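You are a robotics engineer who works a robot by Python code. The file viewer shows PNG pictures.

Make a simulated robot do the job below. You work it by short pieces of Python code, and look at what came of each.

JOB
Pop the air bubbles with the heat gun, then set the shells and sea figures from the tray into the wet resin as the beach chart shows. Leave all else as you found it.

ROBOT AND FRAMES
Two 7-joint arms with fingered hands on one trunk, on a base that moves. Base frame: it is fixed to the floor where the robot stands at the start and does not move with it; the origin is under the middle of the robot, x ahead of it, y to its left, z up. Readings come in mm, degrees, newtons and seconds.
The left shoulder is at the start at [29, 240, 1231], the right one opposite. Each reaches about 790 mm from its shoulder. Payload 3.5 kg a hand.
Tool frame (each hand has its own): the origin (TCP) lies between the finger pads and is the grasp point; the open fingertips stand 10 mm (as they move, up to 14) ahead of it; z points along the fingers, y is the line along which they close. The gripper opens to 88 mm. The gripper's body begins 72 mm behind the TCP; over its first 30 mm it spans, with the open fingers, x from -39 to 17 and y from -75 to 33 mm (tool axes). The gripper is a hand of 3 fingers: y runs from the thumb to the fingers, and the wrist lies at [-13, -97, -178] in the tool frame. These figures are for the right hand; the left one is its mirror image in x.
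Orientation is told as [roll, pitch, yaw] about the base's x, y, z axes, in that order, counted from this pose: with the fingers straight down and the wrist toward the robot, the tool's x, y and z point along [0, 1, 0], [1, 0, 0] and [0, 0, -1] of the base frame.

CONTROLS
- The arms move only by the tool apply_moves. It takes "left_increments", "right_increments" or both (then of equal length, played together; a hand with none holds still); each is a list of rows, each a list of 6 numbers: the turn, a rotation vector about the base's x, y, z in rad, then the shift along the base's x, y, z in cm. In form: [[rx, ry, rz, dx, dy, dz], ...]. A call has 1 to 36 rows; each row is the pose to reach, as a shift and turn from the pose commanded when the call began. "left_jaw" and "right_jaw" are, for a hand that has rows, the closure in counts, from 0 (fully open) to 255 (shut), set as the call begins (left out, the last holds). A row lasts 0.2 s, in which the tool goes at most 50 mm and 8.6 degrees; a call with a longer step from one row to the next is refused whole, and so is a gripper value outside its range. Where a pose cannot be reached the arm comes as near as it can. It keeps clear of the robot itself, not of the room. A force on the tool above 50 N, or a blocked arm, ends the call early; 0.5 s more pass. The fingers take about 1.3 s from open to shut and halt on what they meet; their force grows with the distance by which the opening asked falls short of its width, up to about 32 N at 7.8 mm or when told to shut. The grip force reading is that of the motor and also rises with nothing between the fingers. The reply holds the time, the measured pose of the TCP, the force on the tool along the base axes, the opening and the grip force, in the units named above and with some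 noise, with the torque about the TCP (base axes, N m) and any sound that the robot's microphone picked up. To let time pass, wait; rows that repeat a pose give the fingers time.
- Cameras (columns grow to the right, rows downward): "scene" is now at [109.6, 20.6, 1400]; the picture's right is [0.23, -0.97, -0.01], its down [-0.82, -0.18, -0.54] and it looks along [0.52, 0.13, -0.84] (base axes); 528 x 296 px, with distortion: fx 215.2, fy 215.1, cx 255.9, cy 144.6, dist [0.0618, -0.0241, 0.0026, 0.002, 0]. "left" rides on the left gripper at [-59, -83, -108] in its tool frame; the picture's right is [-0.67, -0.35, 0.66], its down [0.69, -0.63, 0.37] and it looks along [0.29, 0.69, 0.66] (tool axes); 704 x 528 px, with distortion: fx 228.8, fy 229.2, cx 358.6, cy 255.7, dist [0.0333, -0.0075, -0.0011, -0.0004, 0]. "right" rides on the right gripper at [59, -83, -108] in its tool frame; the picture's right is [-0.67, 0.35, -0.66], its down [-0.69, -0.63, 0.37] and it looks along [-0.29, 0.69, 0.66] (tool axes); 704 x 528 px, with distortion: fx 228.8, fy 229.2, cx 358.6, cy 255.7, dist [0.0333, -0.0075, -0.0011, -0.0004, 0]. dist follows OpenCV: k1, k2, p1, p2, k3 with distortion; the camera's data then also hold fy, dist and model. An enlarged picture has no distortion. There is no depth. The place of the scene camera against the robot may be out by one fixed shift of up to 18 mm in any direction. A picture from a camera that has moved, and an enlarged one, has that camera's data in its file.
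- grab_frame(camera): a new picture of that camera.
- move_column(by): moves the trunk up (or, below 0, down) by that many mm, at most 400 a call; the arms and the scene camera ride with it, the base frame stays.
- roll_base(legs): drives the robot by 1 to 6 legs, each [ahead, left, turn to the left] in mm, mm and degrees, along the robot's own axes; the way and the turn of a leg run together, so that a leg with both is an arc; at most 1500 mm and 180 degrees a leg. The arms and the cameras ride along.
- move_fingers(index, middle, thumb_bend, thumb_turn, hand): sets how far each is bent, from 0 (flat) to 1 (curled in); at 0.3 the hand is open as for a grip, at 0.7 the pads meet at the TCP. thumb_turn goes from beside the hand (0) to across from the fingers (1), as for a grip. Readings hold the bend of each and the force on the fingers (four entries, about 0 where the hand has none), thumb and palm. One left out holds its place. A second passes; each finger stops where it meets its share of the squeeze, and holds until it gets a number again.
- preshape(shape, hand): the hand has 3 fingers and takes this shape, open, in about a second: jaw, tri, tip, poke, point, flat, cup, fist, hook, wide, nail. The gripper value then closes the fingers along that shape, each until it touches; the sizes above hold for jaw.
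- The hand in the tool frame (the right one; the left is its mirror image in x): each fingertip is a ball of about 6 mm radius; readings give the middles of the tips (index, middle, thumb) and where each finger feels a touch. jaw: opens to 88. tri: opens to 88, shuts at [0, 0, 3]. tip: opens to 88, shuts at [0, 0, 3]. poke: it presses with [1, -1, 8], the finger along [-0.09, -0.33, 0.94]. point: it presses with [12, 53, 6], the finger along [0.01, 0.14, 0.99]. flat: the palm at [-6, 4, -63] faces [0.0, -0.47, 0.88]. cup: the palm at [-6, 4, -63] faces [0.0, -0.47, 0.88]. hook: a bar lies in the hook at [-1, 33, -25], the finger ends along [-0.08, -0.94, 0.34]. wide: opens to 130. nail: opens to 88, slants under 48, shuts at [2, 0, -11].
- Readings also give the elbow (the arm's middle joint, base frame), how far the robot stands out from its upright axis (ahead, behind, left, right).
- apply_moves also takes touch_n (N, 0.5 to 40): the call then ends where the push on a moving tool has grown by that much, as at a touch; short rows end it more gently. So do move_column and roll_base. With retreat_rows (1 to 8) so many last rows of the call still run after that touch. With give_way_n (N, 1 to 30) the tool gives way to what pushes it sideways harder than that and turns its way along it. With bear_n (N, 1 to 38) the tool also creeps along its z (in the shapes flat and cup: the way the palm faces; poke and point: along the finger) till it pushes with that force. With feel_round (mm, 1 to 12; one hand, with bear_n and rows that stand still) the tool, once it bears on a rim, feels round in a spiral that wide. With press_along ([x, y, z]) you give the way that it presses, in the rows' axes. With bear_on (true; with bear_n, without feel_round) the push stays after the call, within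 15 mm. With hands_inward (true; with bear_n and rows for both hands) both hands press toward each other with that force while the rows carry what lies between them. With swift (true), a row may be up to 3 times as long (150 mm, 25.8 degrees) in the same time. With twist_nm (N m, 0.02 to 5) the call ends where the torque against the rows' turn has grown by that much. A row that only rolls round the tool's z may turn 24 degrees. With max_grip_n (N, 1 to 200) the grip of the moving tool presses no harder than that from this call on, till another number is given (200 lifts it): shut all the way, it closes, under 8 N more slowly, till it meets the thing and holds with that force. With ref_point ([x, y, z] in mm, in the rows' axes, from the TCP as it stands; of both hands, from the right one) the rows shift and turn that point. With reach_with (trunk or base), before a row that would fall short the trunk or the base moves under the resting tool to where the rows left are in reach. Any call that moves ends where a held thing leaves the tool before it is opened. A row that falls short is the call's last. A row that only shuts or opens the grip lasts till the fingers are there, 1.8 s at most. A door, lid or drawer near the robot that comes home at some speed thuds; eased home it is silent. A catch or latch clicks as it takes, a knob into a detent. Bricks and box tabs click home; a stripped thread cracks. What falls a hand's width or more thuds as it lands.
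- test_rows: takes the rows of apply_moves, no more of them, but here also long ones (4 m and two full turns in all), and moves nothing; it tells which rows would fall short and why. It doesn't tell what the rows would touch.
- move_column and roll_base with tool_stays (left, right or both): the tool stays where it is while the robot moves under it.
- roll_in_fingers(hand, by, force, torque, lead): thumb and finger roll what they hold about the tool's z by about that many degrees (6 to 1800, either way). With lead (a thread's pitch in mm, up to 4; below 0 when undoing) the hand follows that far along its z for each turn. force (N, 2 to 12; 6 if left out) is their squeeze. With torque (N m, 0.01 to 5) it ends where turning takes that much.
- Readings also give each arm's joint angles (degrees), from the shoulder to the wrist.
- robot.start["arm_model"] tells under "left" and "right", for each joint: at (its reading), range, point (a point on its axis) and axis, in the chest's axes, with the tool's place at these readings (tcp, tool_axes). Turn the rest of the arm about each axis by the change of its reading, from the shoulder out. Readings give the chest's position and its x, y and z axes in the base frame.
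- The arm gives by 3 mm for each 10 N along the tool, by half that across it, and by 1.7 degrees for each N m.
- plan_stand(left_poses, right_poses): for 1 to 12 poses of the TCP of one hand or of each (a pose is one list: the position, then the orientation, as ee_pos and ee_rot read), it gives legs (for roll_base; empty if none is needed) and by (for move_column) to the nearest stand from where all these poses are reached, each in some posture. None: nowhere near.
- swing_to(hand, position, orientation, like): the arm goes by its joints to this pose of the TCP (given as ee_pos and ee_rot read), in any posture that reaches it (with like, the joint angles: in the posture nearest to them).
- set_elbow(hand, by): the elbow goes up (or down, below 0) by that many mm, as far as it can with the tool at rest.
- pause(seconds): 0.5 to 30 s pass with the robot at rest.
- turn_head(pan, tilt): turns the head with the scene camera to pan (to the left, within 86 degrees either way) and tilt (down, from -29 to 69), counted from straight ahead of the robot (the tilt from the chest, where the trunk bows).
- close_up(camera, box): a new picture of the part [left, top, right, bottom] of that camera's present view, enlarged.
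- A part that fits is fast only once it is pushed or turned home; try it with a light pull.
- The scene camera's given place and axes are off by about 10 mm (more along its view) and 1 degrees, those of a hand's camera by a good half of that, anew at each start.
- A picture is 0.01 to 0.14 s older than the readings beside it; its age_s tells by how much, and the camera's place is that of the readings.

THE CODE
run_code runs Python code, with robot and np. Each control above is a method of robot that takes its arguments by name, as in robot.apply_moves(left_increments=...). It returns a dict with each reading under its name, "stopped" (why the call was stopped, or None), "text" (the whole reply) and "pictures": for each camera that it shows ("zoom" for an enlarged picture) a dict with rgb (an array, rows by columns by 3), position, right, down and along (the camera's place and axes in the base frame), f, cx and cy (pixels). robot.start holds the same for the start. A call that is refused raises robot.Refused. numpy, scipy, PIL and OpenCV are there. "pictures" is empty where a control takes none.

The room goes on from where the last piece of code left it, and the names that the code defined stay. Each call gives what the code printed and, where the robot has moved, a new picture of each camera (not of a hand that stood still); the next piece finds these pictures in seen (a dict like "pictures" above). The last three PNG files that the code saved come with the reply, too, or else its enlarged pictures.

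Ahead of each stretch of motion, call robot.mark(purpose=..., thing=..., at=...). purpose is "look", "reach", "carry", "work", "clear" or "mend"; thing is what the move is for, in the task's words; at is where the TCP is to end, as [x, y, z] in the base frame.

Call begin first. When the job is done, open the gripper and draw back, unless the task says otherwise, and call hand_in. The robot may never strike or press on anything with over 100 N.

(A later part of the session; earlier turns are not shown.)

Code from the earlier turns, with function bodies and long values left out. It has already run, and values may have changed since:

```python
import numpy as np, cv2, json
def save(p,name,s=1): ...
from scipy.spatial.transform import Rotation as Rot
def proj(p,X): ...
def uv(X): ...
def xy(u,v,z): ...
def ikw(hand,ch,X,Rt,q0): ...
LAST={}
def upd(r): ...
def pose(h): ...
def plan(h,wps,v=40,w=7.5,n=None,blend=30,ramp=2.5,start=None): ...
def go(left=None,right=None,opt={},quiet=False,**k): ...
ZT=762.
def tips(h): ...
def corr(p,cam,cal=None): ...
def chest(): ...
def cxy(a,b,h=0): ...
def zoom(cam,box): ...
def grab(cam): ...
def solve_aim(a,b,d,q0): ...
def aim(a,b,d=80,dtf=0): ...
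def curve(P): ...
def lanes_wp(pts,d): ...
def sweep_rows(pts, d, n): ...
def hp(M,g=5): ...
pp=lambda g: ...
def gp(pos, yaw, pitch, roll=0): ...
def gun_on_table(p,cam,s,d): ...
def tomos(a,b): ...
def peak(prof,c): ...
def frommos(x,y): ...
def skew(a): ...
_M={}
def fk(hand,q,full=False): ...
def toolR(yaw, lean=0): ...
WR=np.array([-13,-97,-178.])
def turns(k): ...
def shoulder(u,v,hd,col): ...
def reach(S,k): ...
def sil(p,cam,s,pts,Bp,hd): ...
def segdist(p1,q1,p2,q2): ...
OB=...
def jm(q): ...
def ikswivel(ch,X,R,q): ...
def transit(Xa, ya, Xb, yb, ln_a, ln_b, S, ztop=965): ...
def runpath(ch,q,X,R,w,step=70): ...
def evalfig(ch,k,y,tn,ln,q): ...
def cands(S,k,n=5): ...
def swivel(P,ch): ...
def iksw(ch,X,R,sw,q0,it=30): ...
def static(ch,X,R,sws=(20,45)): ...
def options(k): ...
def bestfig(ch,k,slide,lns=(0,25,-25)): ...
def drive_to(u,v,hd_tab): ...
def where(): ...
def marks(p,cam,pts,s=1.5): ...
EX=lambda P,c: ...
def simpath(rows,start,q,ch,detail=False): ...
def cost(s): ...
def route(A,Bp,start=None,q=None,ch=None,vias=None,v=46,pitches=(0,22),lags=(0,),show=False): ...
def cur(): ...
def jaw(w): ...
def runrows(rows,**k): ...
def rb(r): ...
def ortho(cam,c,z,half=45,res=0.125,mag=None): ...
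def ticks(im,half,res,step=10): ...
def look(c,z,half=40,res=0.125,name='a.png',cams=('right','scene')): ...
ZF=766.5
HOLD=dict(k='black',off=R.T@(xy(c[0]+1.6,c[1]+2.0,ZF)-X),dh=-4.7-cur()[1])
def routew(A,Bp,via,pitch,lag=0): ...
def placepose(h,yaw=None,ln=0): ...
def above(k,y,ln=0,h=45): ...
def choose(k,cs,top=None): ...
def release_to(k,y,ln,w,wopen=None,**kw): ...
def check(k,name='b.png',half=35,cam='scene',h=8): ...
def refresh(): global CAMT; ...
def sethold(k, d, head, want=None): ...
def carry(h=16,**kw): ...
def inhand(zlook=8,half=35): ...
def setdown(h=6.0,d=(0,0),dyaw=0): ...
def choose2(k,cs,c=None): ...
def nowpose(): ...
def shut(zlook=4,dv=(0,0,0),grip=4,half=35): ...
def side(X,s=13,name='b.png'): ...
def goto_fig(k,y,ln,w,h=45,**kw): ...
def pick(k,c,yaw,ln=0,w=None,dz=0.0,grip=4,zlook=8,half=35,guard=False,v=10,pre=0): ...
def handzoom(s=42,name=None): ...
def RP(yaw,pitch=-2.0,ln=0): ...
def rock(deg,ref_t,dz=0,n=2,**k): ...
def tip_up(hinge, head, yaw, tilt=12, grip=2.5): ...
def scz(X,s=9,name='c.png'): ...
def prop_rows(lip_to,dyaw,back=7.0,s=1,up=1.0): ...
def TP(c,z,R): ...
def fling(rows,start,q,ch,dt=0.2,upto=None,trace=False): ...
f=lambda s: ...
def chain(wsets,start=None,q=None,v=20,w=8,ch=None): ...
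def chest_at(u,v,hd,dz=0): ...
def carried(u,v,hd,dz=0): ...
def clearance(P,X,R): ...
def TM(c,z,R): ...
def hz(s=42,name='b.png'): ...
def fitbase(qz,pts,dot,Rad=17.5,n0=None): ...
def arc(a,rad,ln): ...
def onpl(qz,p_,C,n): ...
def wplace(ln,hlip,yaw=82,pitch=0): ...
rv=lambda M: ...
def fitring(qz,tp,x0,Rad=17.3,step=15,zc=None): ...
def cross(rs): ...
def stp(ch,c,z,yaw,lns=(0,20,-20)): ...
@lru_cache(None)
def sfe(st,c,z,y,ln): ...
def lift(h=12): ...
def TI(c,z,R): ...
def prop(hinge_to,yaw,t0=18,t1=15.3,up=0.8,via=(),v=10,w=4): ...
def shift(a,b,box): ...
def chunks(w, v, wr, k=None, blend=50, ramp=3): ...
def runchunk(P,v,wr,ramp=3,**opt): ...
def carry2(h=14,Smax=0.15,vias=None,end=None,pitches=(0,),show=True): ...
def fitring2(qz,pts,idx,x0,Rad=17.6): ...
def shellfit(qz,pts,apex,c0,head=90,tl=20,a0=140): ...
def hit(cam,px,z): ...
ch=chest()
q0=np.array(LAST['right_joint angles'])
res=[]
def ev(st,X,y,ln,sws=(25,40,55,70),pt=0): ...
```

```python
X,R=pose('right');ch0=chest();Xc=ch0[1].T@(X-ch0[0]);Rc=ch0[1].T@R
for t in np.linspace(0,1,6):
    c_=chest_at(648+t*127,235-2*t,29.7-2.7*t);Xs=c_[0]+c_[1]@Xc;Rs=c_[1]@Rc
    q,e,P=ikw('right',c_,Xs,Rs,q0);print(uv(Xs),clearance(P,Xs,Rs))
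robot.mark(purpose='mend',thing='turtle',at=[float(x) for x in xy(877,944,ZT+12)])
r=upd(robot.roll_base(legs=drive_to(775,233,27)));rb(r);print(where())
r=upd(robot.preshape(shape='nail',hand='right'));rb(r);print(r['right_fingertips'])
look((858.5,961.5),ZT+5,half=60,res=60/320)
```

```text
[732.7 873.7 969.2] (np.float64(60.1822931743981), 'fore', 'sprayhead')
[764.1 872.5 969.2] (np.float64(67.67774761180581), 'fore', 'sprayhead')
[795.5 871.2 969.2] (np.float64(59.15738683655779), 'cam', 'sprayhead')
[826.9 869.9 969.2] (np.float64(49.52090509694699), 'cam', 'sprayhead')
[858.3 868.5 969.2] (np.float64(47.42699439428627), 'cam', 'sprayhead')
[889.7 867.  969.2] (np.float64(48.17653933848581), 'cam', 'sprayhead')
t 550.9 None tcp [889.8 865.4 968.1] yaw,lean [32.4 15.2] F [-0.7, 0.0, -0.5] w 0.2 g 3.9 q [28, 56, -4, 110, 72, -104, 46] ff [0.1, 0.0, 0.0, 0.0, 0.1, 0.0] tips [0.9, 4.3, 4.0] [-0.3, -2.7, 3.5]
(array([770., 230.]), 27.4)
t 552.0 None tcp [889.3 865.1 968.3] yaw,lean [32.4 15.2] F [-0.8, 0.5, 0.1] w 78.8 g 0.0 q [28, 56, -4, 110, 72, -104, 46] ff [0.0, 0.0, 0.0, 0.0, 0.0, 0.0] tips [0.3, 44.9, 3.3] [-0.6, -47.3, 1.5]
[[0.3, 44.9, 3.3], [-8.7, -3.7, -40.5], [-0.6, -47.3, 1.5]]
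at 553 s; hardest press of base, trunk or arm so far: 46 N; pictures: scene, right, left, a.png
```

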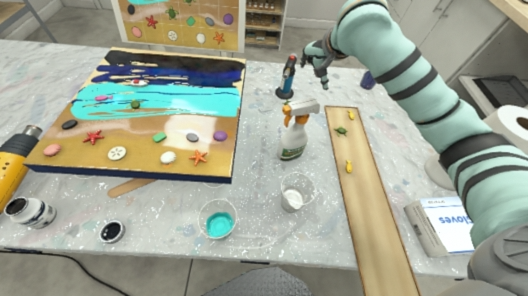

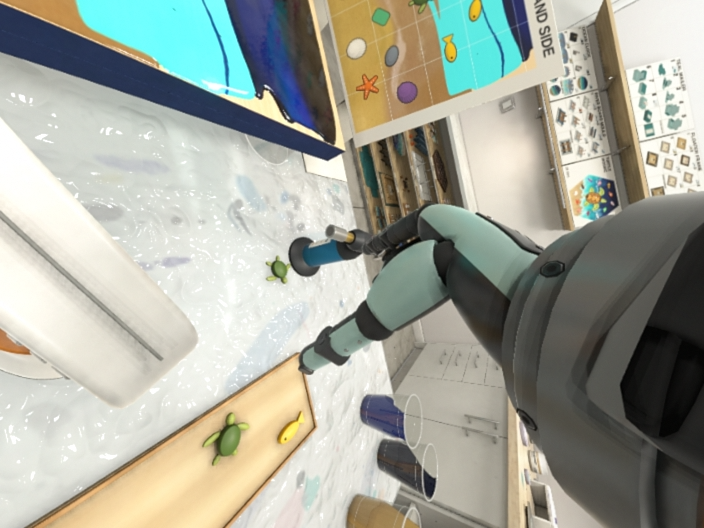

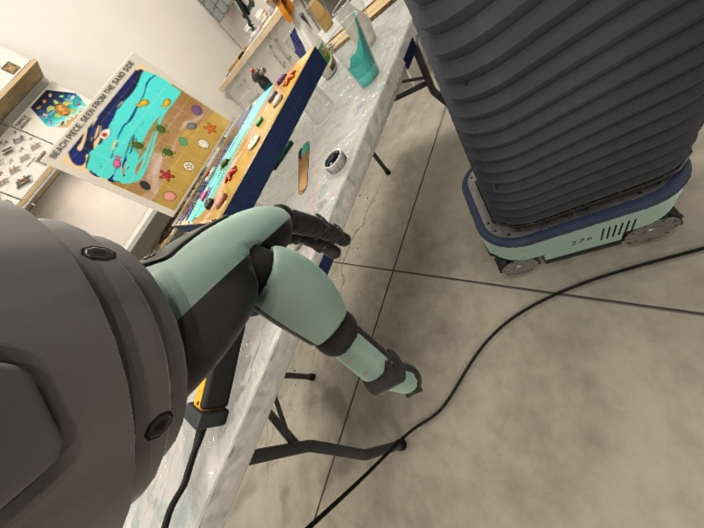

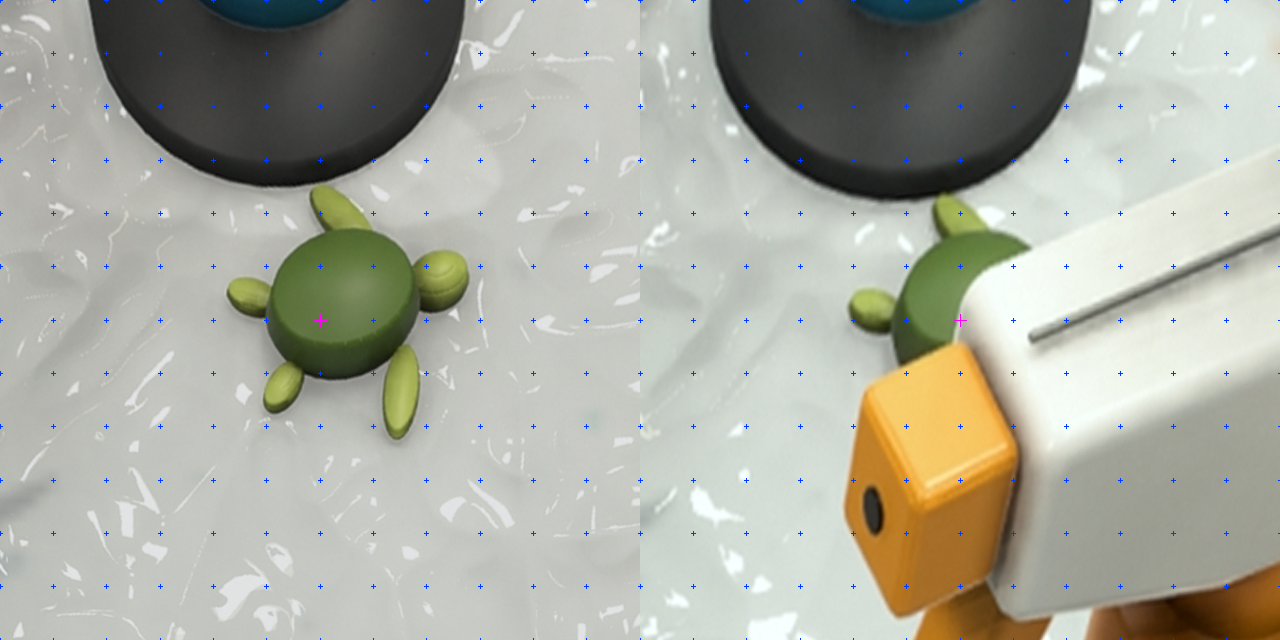

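```python
OB[3]=('torch',xy(849,1022,770),xy(849,1022,880),20)
OB[4]=('torchhead',xy(840,997,895),xy(854,1050,895),17)
OB[-1]=('nozzle',xy(827,949,894.5),xy(840,995,895),9)
def fine(X,R,yi=49):
    T=lambda g:X+R@np.array(g,float)
    caps=[('midk',T([-13,24,-74]),T([-13,38,-48]),12),('idx1',T([9,24,-74]),T([4,44,-42]),12),('idx2',T([4,44,-42]),T([0,yi,0]),8),('back',T([-8,-5,-80]),T([-10,-45,-108]),30)]
    return min((round(segdist(a,b,c,d)-r_-r2),n,m) for n,a,b,r_ in caps for m,c,d,r2 in OB)
Rt=toolR(45,0);Xs=xy(845.6,977.6,ZT+22)-Rt@np.array([0.3,49,2])
w=[(xy(925,900,900),toolR(40,8)),(xy(921,908,ZT+50),toolR(45,2)),(xy(905,921,ZT+27),Rt),(Xs,Rt)]
rows=plan('right',w,v=26,w=8,blend=25,ramp=3);X,R=pose('right')
s=simpath(rows,(X,R),np.array(LAST['right_joint angles']),chest());print(f(s),s['q'].round(),uv(Xs))
print(min(fine(X+np.array(r_[3:])*10,Rot.from_rotvec(r_[:3]).as_matrix()@R) for r_ in rows),fine(Xs-[0,0,13],Rt))
print(robot.test_rows(right_increments=rows)['text'][:400])
```

```text
{'err': 0.2, 'cl': (17, 'cam', 'sprayhead'), 'jm': (35, 4), 'dq': 8, 'sw': 42, 'j6': 67, 'n': 12} [ 35.  40.  -3.  58.  74. -67. -12.] [880.5 943.2 786. ]
(13, 'midk', 'torch') (13, 'midk', 'torch')
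every row is in reach
right fingertips at the last pose, as now bent (base frame): [[1145.0, -603.0, 785.0], [1125.0, -651.0, 827.0], [1093.0, -686.0, 786.0]]
at 555 s; hardest press of base, trunk or arm so far: 46 N; pictures: scene
```

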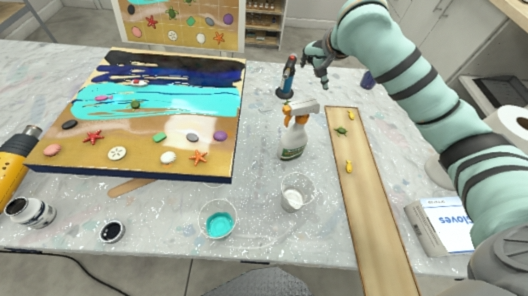

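```python
w=[(xy(936,900,905),toolR(42,8)),(xy(924,908,ZT+50),toolR(45,2)),(xy(905,921,ZT+27),Rt)]
rows=plan('right',w,v=26,w=8,blend=25,ramp=3);print(f(simpath(rows,pose('right'),np.array(LAST['right_joint angles']),chest())))
r=runrows(rows,right_jaw=0);rb(r)
r=go(right=[(Xs,Rt)],v=5,ramp=0,opt=dict(touch_n=3),quiet=True);rb(r)
print([uv(t) for t in tips('right')])
look((855,968),ZT+5,half=45,res=45/320)
X,R=pose('right');U=proj(corr(grab('scene'),'scene'),X+[0,0,60])[0];s=32;save(zoom('scene',[U[0]-s*1.78,U[1]-s,U[0]+s*1.78,U[1]+s]),'b.png',1.6)
```

```text
{'err': 0.2, 'cl': (25, 'cam', 'spray'), 'jm': (35, 4), 'dq': 9, 'sw': 45, 'j6': 69, 'n': 11}
t 560.2 None tcp [906.3 923.  790.1] yaw,lean [45.1 -0.1] F [0.2, -0.5, 0.7] w 80.8 g 0.1 q [28, 42, -1, 67, 76, -70, -9] ff [0.0, 0.0, 0.0, 0.0, 0.1, 0.0] tips [0.2, 48.6, 1.4] [0.0, -50.0, 1.2]
t 562.1 None tcp [878.3 943.2 785.8] yaw,lean [45.1 -0. ] F [-1.0, -0.8, 0.1] w 80.8 g 0.0 q [34, 40, -3, 59, 74, -68, -11] ff [0.0, 0.0, 0.0, 0.1, 0.0, 0.0] tips [0.2, 48.6, 1.4] [0.0, -50.0, 1.2]
[array([843.8, 977.3, 784.4]), array([887.1, 946.7, 826.3]), array([913.7, 907.9, 784.6])]
at 564 s; hardest press of base, trunk or arm so far: 46 N; pictures: scene, right, a.png, b.png
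```

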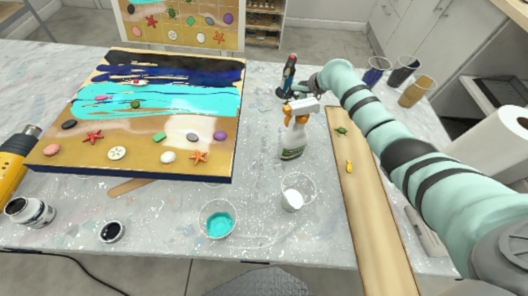

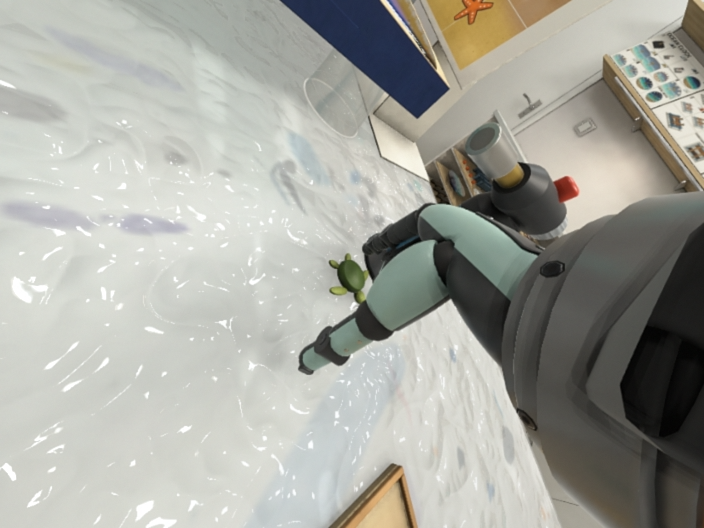

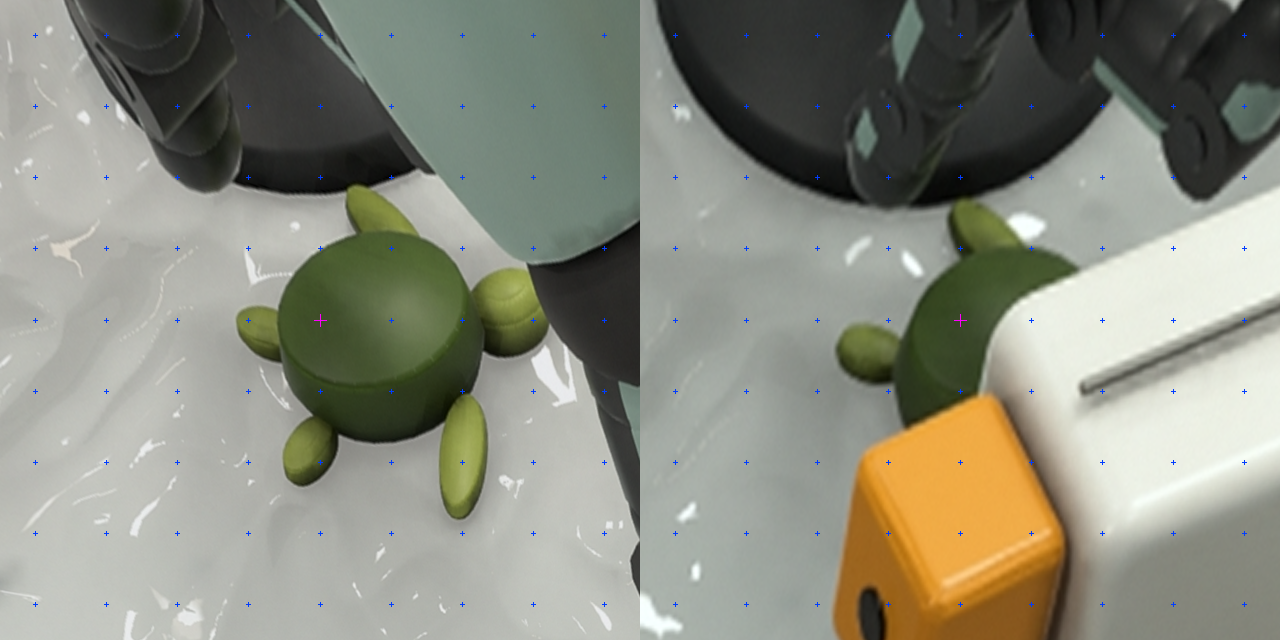

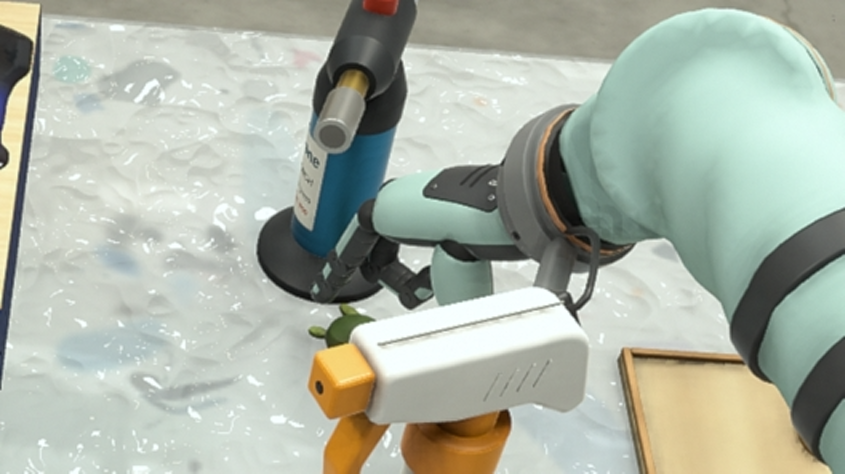

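```python
X,R=pose('right')
robot.mark(purpose='mend',thing='turtle',at=[float(x) for x in xy(931,917,ZT+11)])
d=xy(1.8,2.0,0)/10
r=upd(robot.apply_moves(right_increments=[[0,0,0,float(d[0]*k),float(d[1]*k),z] for k,z in((.7,-.4),(1,-.8),(1,-1.1),(1,-1.3),(1,-1.45),(1,-1.55))],touch_n=1.5));rb(r)
print([uv(t) for t in tips('right')])
look((855,968),ZT+5,half=45,res=45/320)
```

```text
t 565.6 None tcp [880.3 945.6 770. ] yaw,lean [45.1 -0.1] F [1.0, 0.0, -0.1] w 80.8 g 0.0 q [35, 39, -3, 55, 74, -65, -15] ff [0.1, 0.0, 0.0, 0.0, 0.1, 0.0] tips [0.2, 48.6, 1.4] [0.0, -50.0, 1.2]
[array([845.8, 979.7, 768.6]), array([889.1, 949.2, 810.5]), array([915.7, 910.3, 768.8])]
at 566 s; hardest press of base, trunk or arm so far: 46 N; pictures: scene, right, a.png
```

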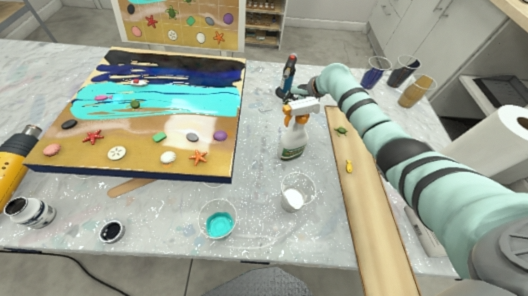

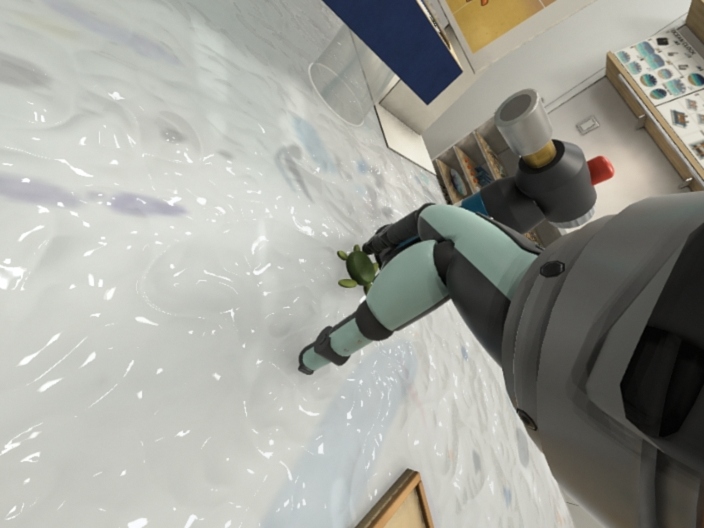

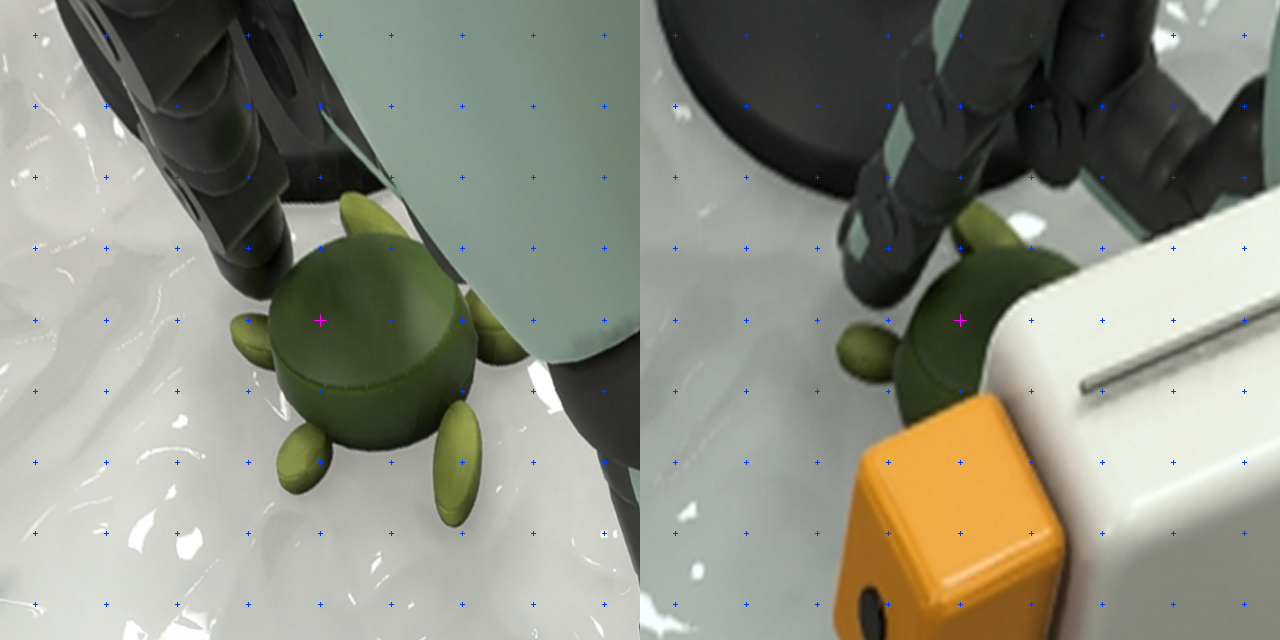

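```python
X,R=pose('right');Xe=xy(932,915,771.3)
rows=plan('right',[(Xe,toolR(54,0))],v=7,w=3,ramp=2);print(f(simpath(rows,(X,R),np.array(LAST['right_joint angles']),chest())))
r=upd(robot.apply_moves(right_increments=rows[:4]));rb(r)
rows=plan('right',[(Xe,toolR(54,0))],v=7,w=3,ramp=1.5)
r=runrows(rows,right_jaw=jaw(48));rb(r)
print([uv(t) for t in tips('right')])
look((927,919),ZT+4,half=40,res=40/320)
```

```text
{'err': 0.1, 'cl': (22, 'cam', 'spray'), 'jm': (43, 4), 'dq': 1, 'sw': 45, 'j6': 65, 'n': 10}
t 569.7 None tcp [900.7 932.6 770.6] yaw,lean [48.4  0.2] F [0.8, 0.8, 0.2] w 80.8 g 0.1 q [32, 41, -1, 59, 78, -68, -19] ff [0.1, 0.1, 0.0, 0.1, 0.0, 0.0] tips [0.2, 48.6, 1.4] [0.0, -50.0, 1.2]
t 571.7 None tcp [933.2 914.9 772.2] yaw,lean [54.   0.1] F [-0.8, -0.1, 0.6] w 48.4 g 0.1 q [27, 43, 1, 61, 86, -72, -26] ff [0.0, 0.0, 0.1, 0.0, 0.0, 0.0] tips [-0.4, 29.7, -11.0] [0.2, -31.6, -10.6]
[array([909.4, 932.7, 783.2]), array([941.3, 919.7, 812.7]), array([958.7, 896.1, 782.8])]
at 572 s; hardest press of base, trunk or arm so far: 46 N; pictures: scene, right, a.png
```

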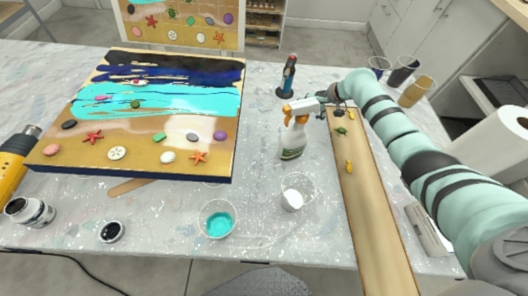

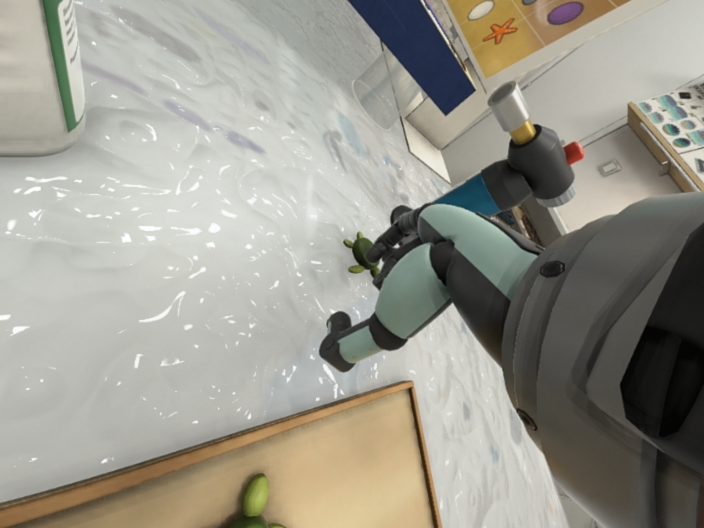

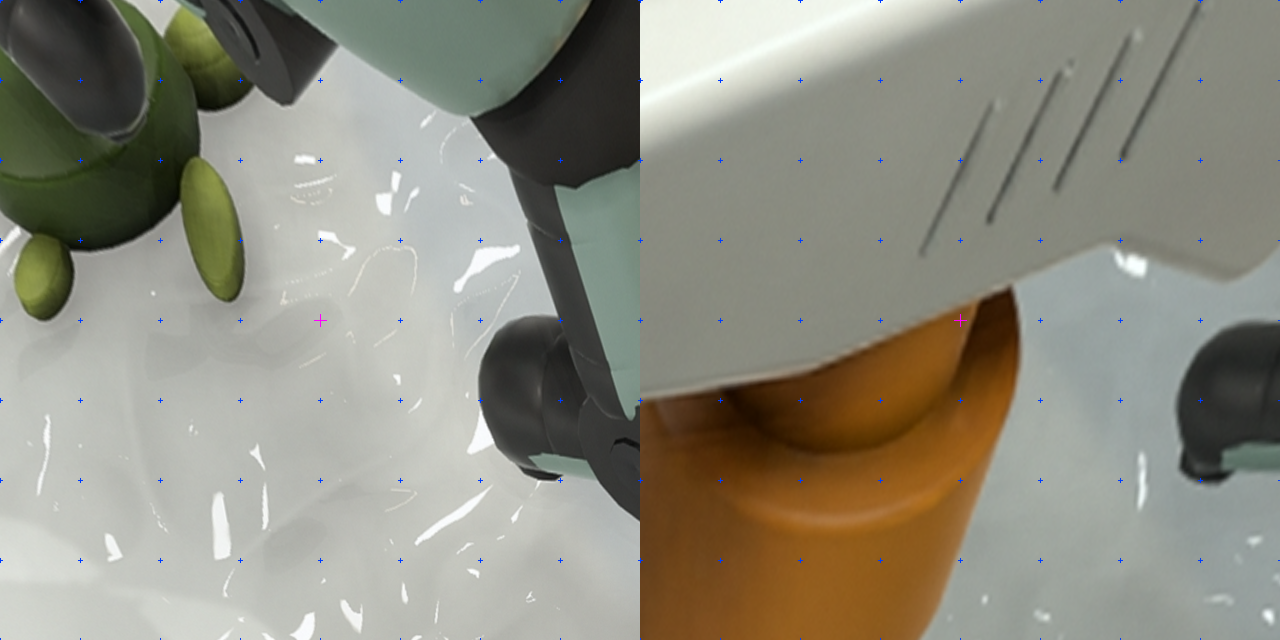

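```python
look((898,944),ZT+3,half=35,res=35/320,cams=('right',))
def fine(X,R,yi=24):
    T=lambda g:X+R@np.array(g,float)
    caps=[('midk',T([-13,24,-74]),T([-13,38,-48]),12),('idx1',T([9,24,-74]),T([4,yi+22,-38]),12),('idx2',T([4,yi+22,-38]),T([0,yi,-11]),9),('back',T([-8,-5,-80]),T([-10,-45,-108]),30)]
    return min((round(segdist(a,b,c,d)-r_-r2),n,m) for n,a,b,r_ in caps for m,c,d,r2 in OB)
for y in(30,36,42):
    Rr=toolR(y,0);Xa=xy(894,941,ZT-4);q,e,P=ikw('right',chest(),Xa,Rr,np.array(LAST['right_joint angles']));print(y,e,clearance(P,Xa,Rr),fine(Xa,Rr),jm(q))
hz(s=70,name='b.png');
```

```text
30 0.11294718038541503 (np.float64(5.046220939901062), 'cam', 'spray') (15, 'idx1', 'torch') (np.float64(49.72330168913124), 4)
36 0.009239917210601328 (np.float64(10.95381547100179), 'cam', 'spray') (16, 'idx1', 'torch') (np.float64(47.00216070567061), 4)
42 0.13007311822745124 (np.float64(19.156763215408276), 'cam', 'spray') (19, 'idx1', 'torch') (np.float64(43.84046562052997), 4)
at 572 s; hardest press of base, trunk or arm so far: 46 N; pictures: a.png, b.png
```

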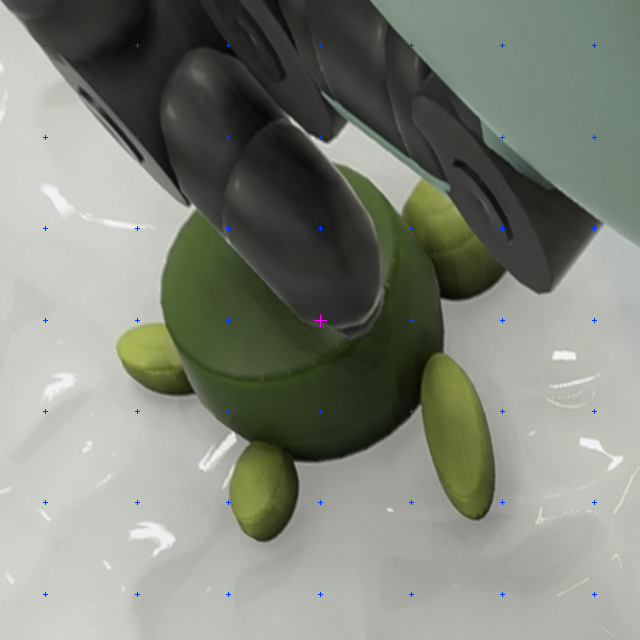

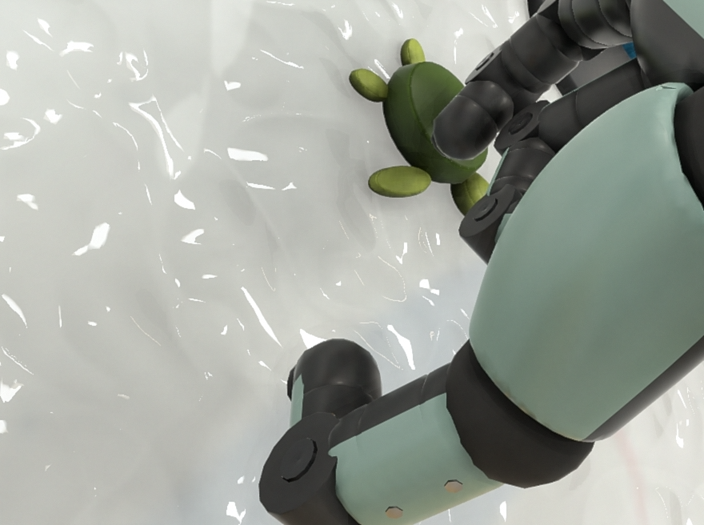

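```python
Rt=toolR(36,0);Xh=xy(890.6,944.4,769)-Rt@np.array([0,-.9,0])
robot.mark(purpose='mend',thing='turtle',at=[float(x) for x in Xh-[0,0,12]])
rows=plan('right',[(Xh+[0,0,4]+xy(10,-7,0),toolR(39,0)),(Xh,Rt)],v=10,w=5,blend=6,ramp=2);print(f(simpath(rows,pose('right'),np.array(LAST['right_joint angles']),chest())))
r=runrows(rows,right_jaw=jaw(35));rb(r)
T=tips('right');print([uv(t) for t in T])
def lookm(c,z,half=35,name='a.png',pts=()):
    res=half/320;im,p=ortho('right',c,z,half,res);im=np.ascontiguousarray(ticks(im,half,res));q=corr(p,'right');cp=np.array(q['position'])
    for P_,col in pts:
        t=(z-cp[2])/(P_[2]-cp[2]);w_=uv(cp+(P_-cp)*t);cv2.circle(im,(int(320+(w_[0]-c[0])/res),int(320-(w_[1]-c[1])/res)),4,col,1)
    if name:save(cv2.resize(im,None,fx=1.5,fy=1.5,interpolation=cv2.INTER_CUBIC),name)
    return im
lookm((893,945),ZT+2,pts=[(T[i],(255,0,0)) for i in(0,2)]+[(np.r_[T[i][:2],ZT+2],(255,255,0)) for i in(0,2)]);
```

```text
{'err': 0.1, 'cl': (14, 'cam', 'spray'), 'jm': (48, 4), 'dq': 5, 'sw': 42, 'j6': 63, 'n': 7}
t 573.5 None tcp [889.8 945.4 768.5] yaw,lean [35.9 -0.1] F [1.0, -0.2, -1.3] w 35.3 g 0.1 q [32, 39, -3, 60, 66, -62, -2] ff [0.0, 0.0, 0.0, 0.0, 0.0, 0.1] tips [0.8, 22.3, -11.5] [2.0, -23.9, -12.1]
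[array([876.2, 963. , 780.1]), array([898.6, 947.1, 807. ]), array([902.3, 924.9, 780.5])]
at 574 s; hardest press of base, trunk or arm so far: 46 N; pictures: scene, right, a.png
```

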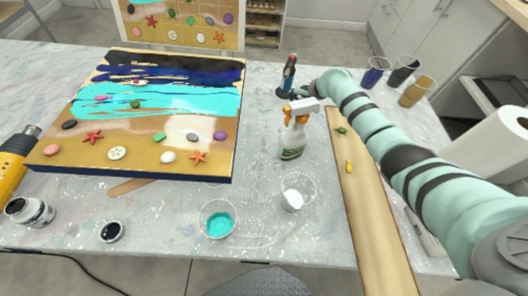

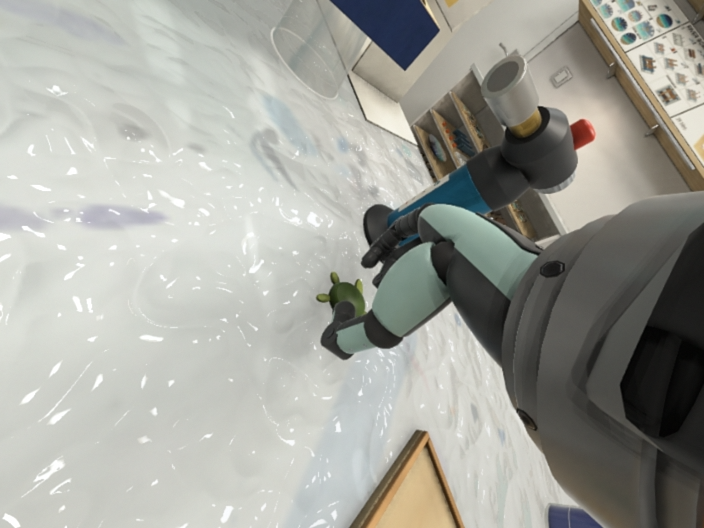

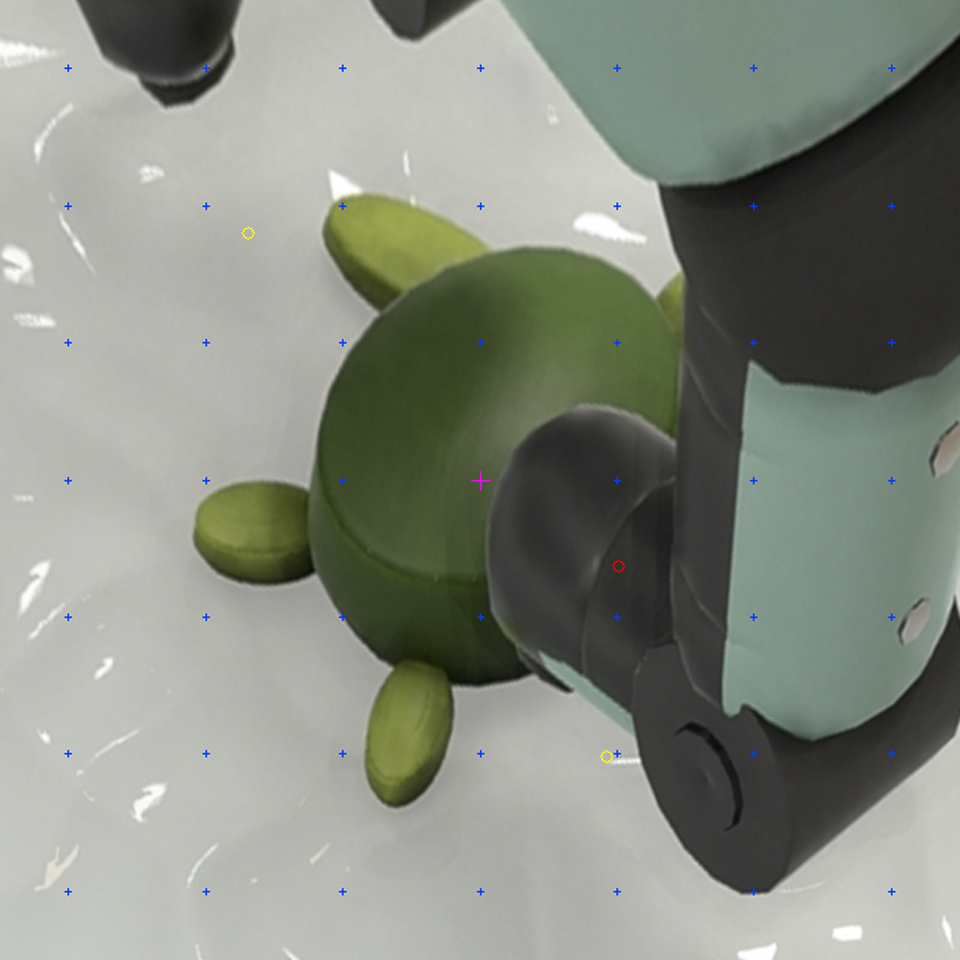

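```python
d=xy(2.4,0.0,0)/10
r=upd(robot.apply_moves(right_increments=[[0,0,0,float(d[0]*k),float(d[1]*k),z] for k,z in((.7,-.3),(1,-.6),(1,-.85),(1,-1.0),(1,-1.05),(1,-1.05))],bear_n=2.5));rb(r)
T=tips('right');print([uv(t) for t in T])
lookm((893,945),ZT+2,pts=[(T[i],(255,0,0)) for i in(0,2)]);hz(s=42);
```

```text
t 575.2 None tcp [892.4 945.8 755.6] yaw,lean [35.8 -0.1] F [0.0, -0.6, 3.7] w 35.3 g 0.0 q [32, 38, -3, 57, 66, -60, -6] ff [3.4, 0.0, 0.1, 0.0, 0.0, 0.0] tips [0.8, 22.3, -11.5] [2.0, -23.9, -12.1] right_touch: [[4.8, 21.5, -4.3], -, -]
[array([878.7, 963.3, 767.2]), array([901.1, 947.4, 794.1]), array([904.8, 925.2, 767.6])]
at 575 s; hardest press of base, trunk or arm so far: 46 N; pictures: scene, right, a.png, b.png
```

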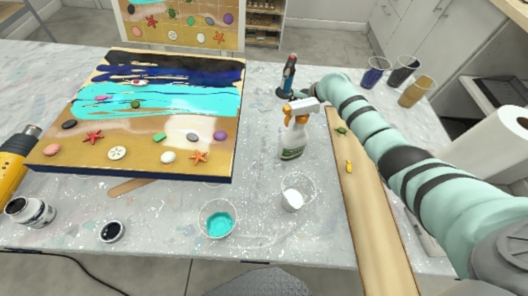

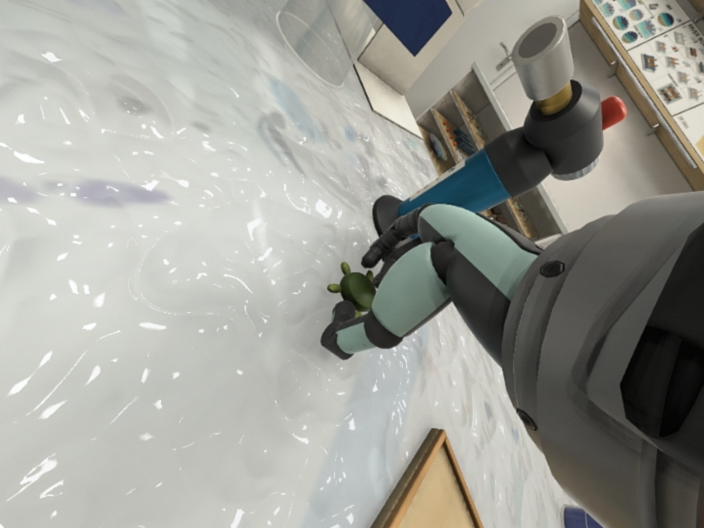

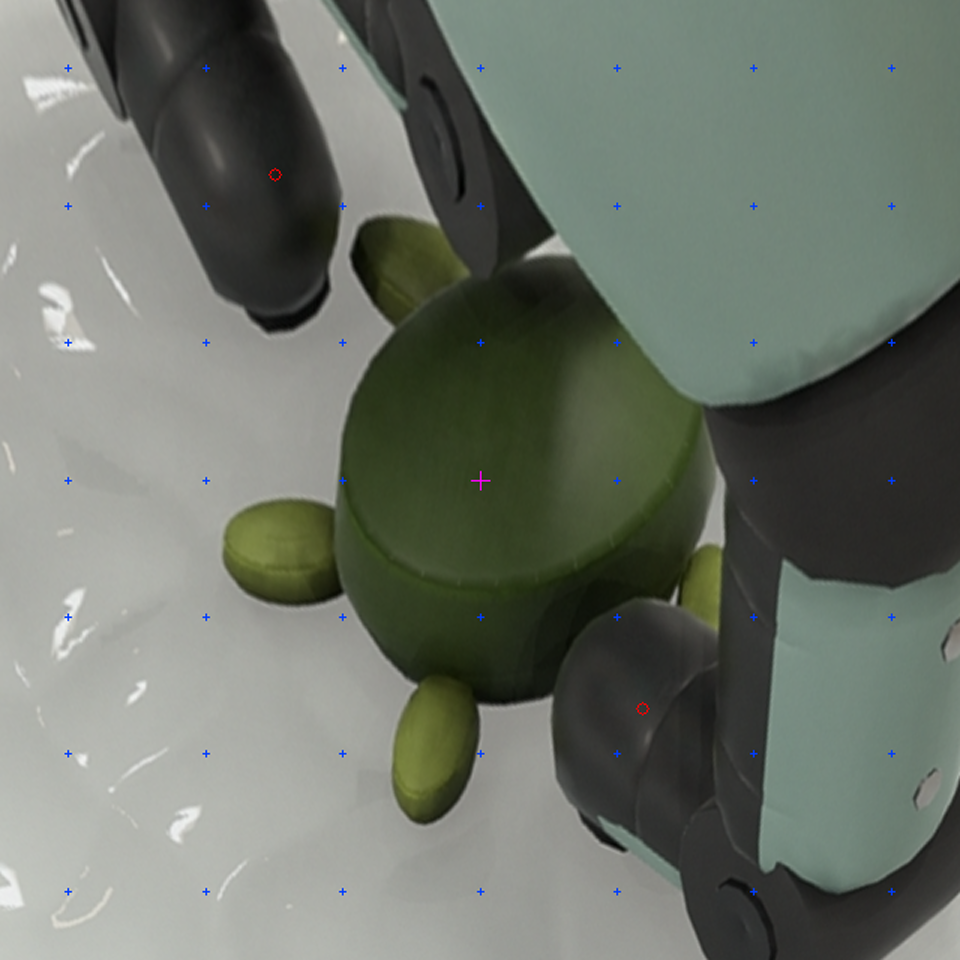

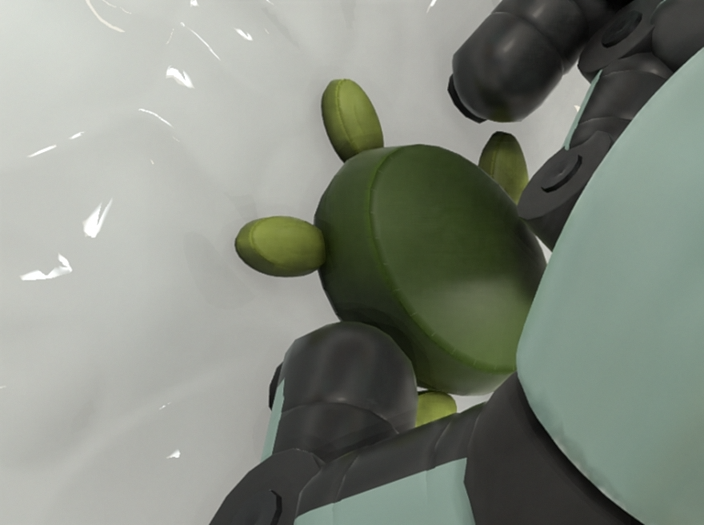

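```python
r=upd(robot.apply_moves(right_increments=[[0.]*6]*2,right_jaw=255,max_grip_n=3.5,bear_n=2.5));rb(r)
for i in range(2):
    if min(r['right_finger forces'][0],r['right_finger forces'][4])>1.2 and r['right_grasp_force']>2.5: break
    r=upd(robot.pause(seconds=0.5));rb(r)
T=tips('right');print([uv(t) for t in T])
lookm((893,945),ZT+2,pts=[(T[i],(255,0,0)) for i in(0,2)]);hz(s=42);
```

```text
t 576.5 None tcp [892.3 945.7 755.3] yaw,lean [35.8 -0.1] F [-0.2, -0.5, 2.6] w 19.5 g 3.5 q [33, 38, -3, 57, 66, -60, -5] ff [3.4, 0.1, 0.1, 0.0, 2.4, 0.0] tips [1.7, 14.0, -11.1] [1.8, -16.7, -12.0] right_touch: [[2.6, 10.1, -7.9], -, [1.3, -12.8, -10.2]]
[array([882.7, 956. , 766.5]), array([900.6, 948. , 795.5]), array([900.6, 931. , 767.2])]
at 577 s; hardest press of base, trunk or arm so far: 46 N; pictures: scene, right, a.png, b.png
```

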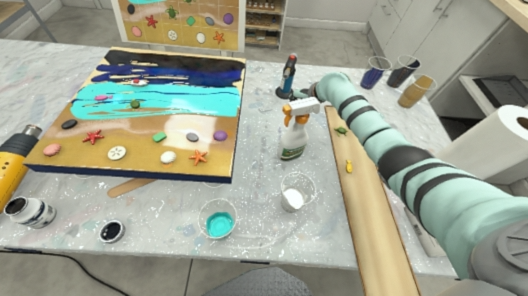

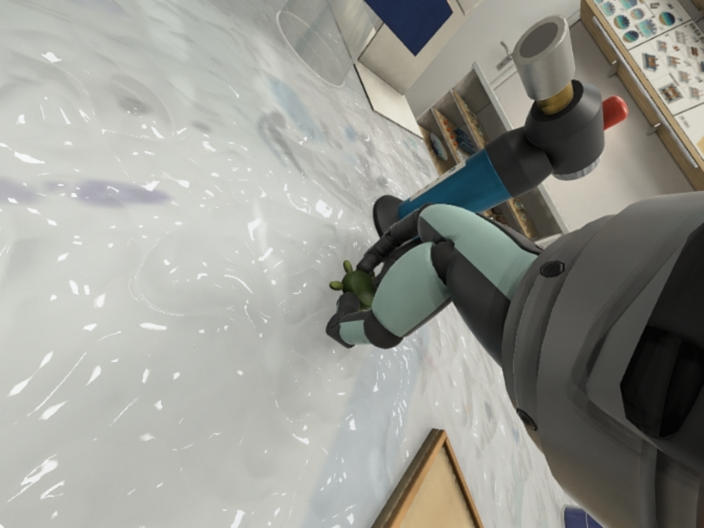

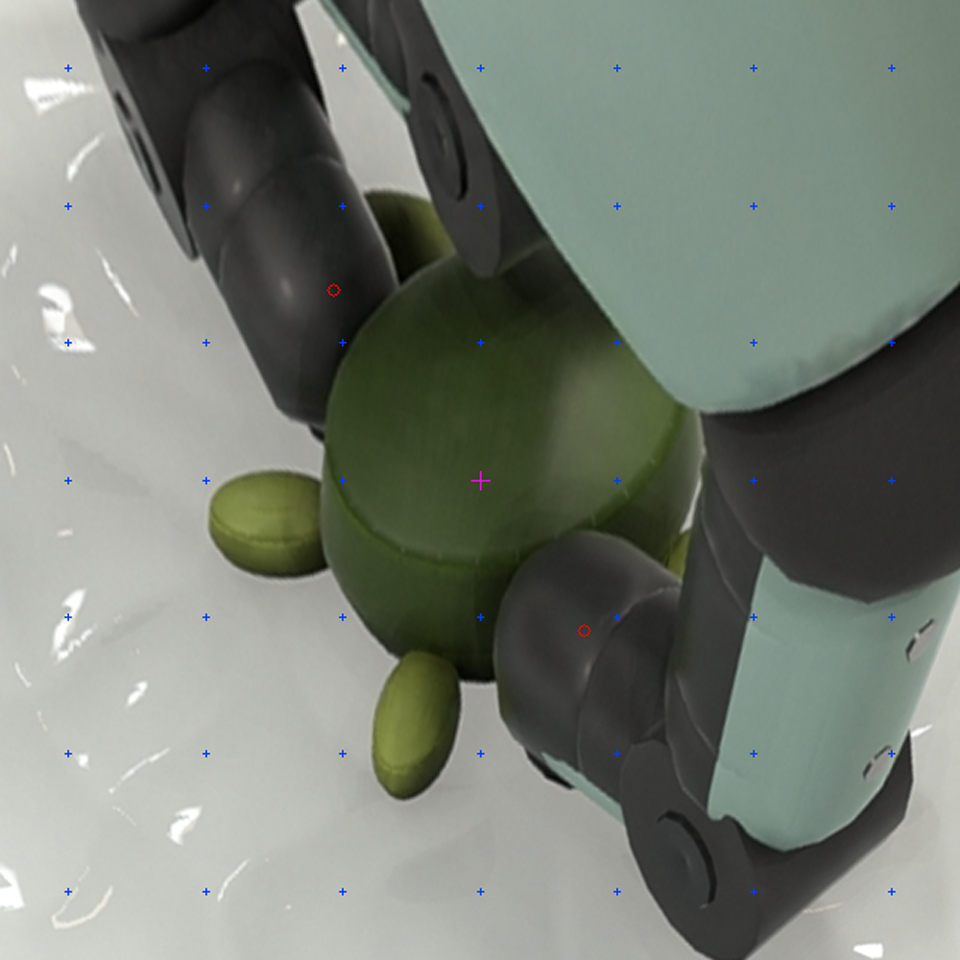

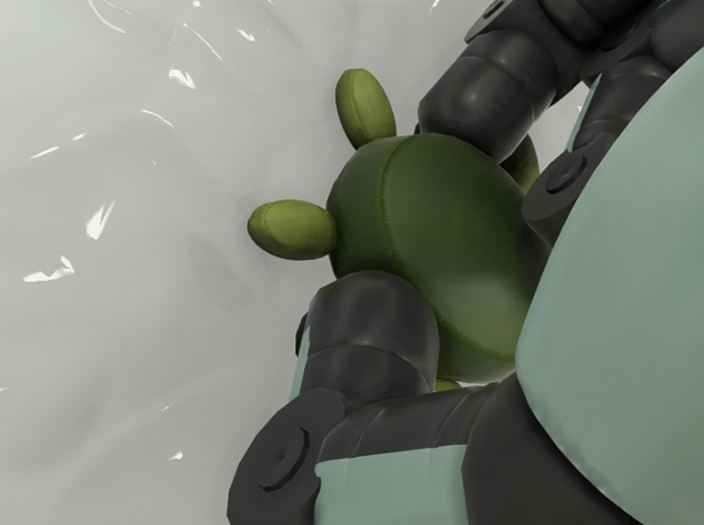

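```python
g=robot.grab_frame(camera='right');print([k for k in g.keys()])
print(g['text'][:1500])
```

```text
['stopped', 'text', 'taken', 'pictures']
taken
at 577 s; hardest press of base, trunk or arm so far: 46 N; pictures: none, as the robot has not moved
```

```python
X,R=pose('right')
HOLD.clear();HOLD.update(k='t1',off=R.T@(xy(895.8,946.3,760)-X),yaw=35.8+64.4-33.5,ln=0);print(HOLD)
robot.mark(purpose='mend',thing='turtle',at=[float(x) for x in placepose(4.5)[0]])
r=upd(robot.apply_moves(right_increments=[[0,0,0,0,0,z] for z in(.2,.5,.9)]));rb(r)
hz(s=42);
def trace(w,v,wr,start=None,q=None):
    start=start or pose('right');q=np.array(LAST['right_joint angles']) if q is None else q
    rows=plan('right',w,v=v,w=wr,blend=45,ramp=3,start=start);s=simpath(rows,start,q,chest());S,tr=fling(rows,start,q,chest(),trace=True)
    fc=min(fine(start[0]+np.array(r_[3:])*10,Rot.from_rotvec(r_[:3]).as_matrix()@start[1],16) for r_ in rows)
    print(f(s),fc,'S',S.round(3).tolist(),'min',tr.min(0).round(3).tolist(),'max',tr.max(0).round(3).tolist());return rows
Xb,Rb=placepose(14)
w=[(xy(903,937,800),toolR(40)),(xy(903,936,905),toolR(44)),(xy(850,905,945),toolR(48)),(xy(720,850,935),toolR(55)),(Xb+xy(45,18,22),toolR(64)),(Xb,Rb)]
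_=trace(w,14,3)
```

```text
{'k': 't1', 'off': array([-3.2, -1.5, -4.7]), 'yaw': 66.7, 'ln': 0}
t 577.6 None tcp [892.  945.5 762.1] yaw,lean [35.8 -0.1] F [-0.5, -0.4, 0.1] w 17.9 g 3.5 q [32, 39, -3, 59, 66, -62, -4] ff [2.4, 0.0, 0.1, 0.0, 2.6, 0.0] tips [2.7, 15.0, -10.1] [1.8, -16.0, -12.5] right_touch: [[-0.3, 10.7, -9.6], -, [1.1, -11.1, -10.1]]
{'err': 0.3, 'cl': (11, 'fore', 'sprayhead'), 'jm': (38, 2), 'dq': 3, 'sw': 39, 'j6': 62, 'n': 44} (19, 'midk', 'torch') S [-0.049, 0.063, 0.015] min [-0.049, 0.0, -0.012] max [-0.0, 0.063, 0.015]
at 578 s; hardest press of base, trunk or arm so far: 46 N; pictures: scene, right, b.png
```

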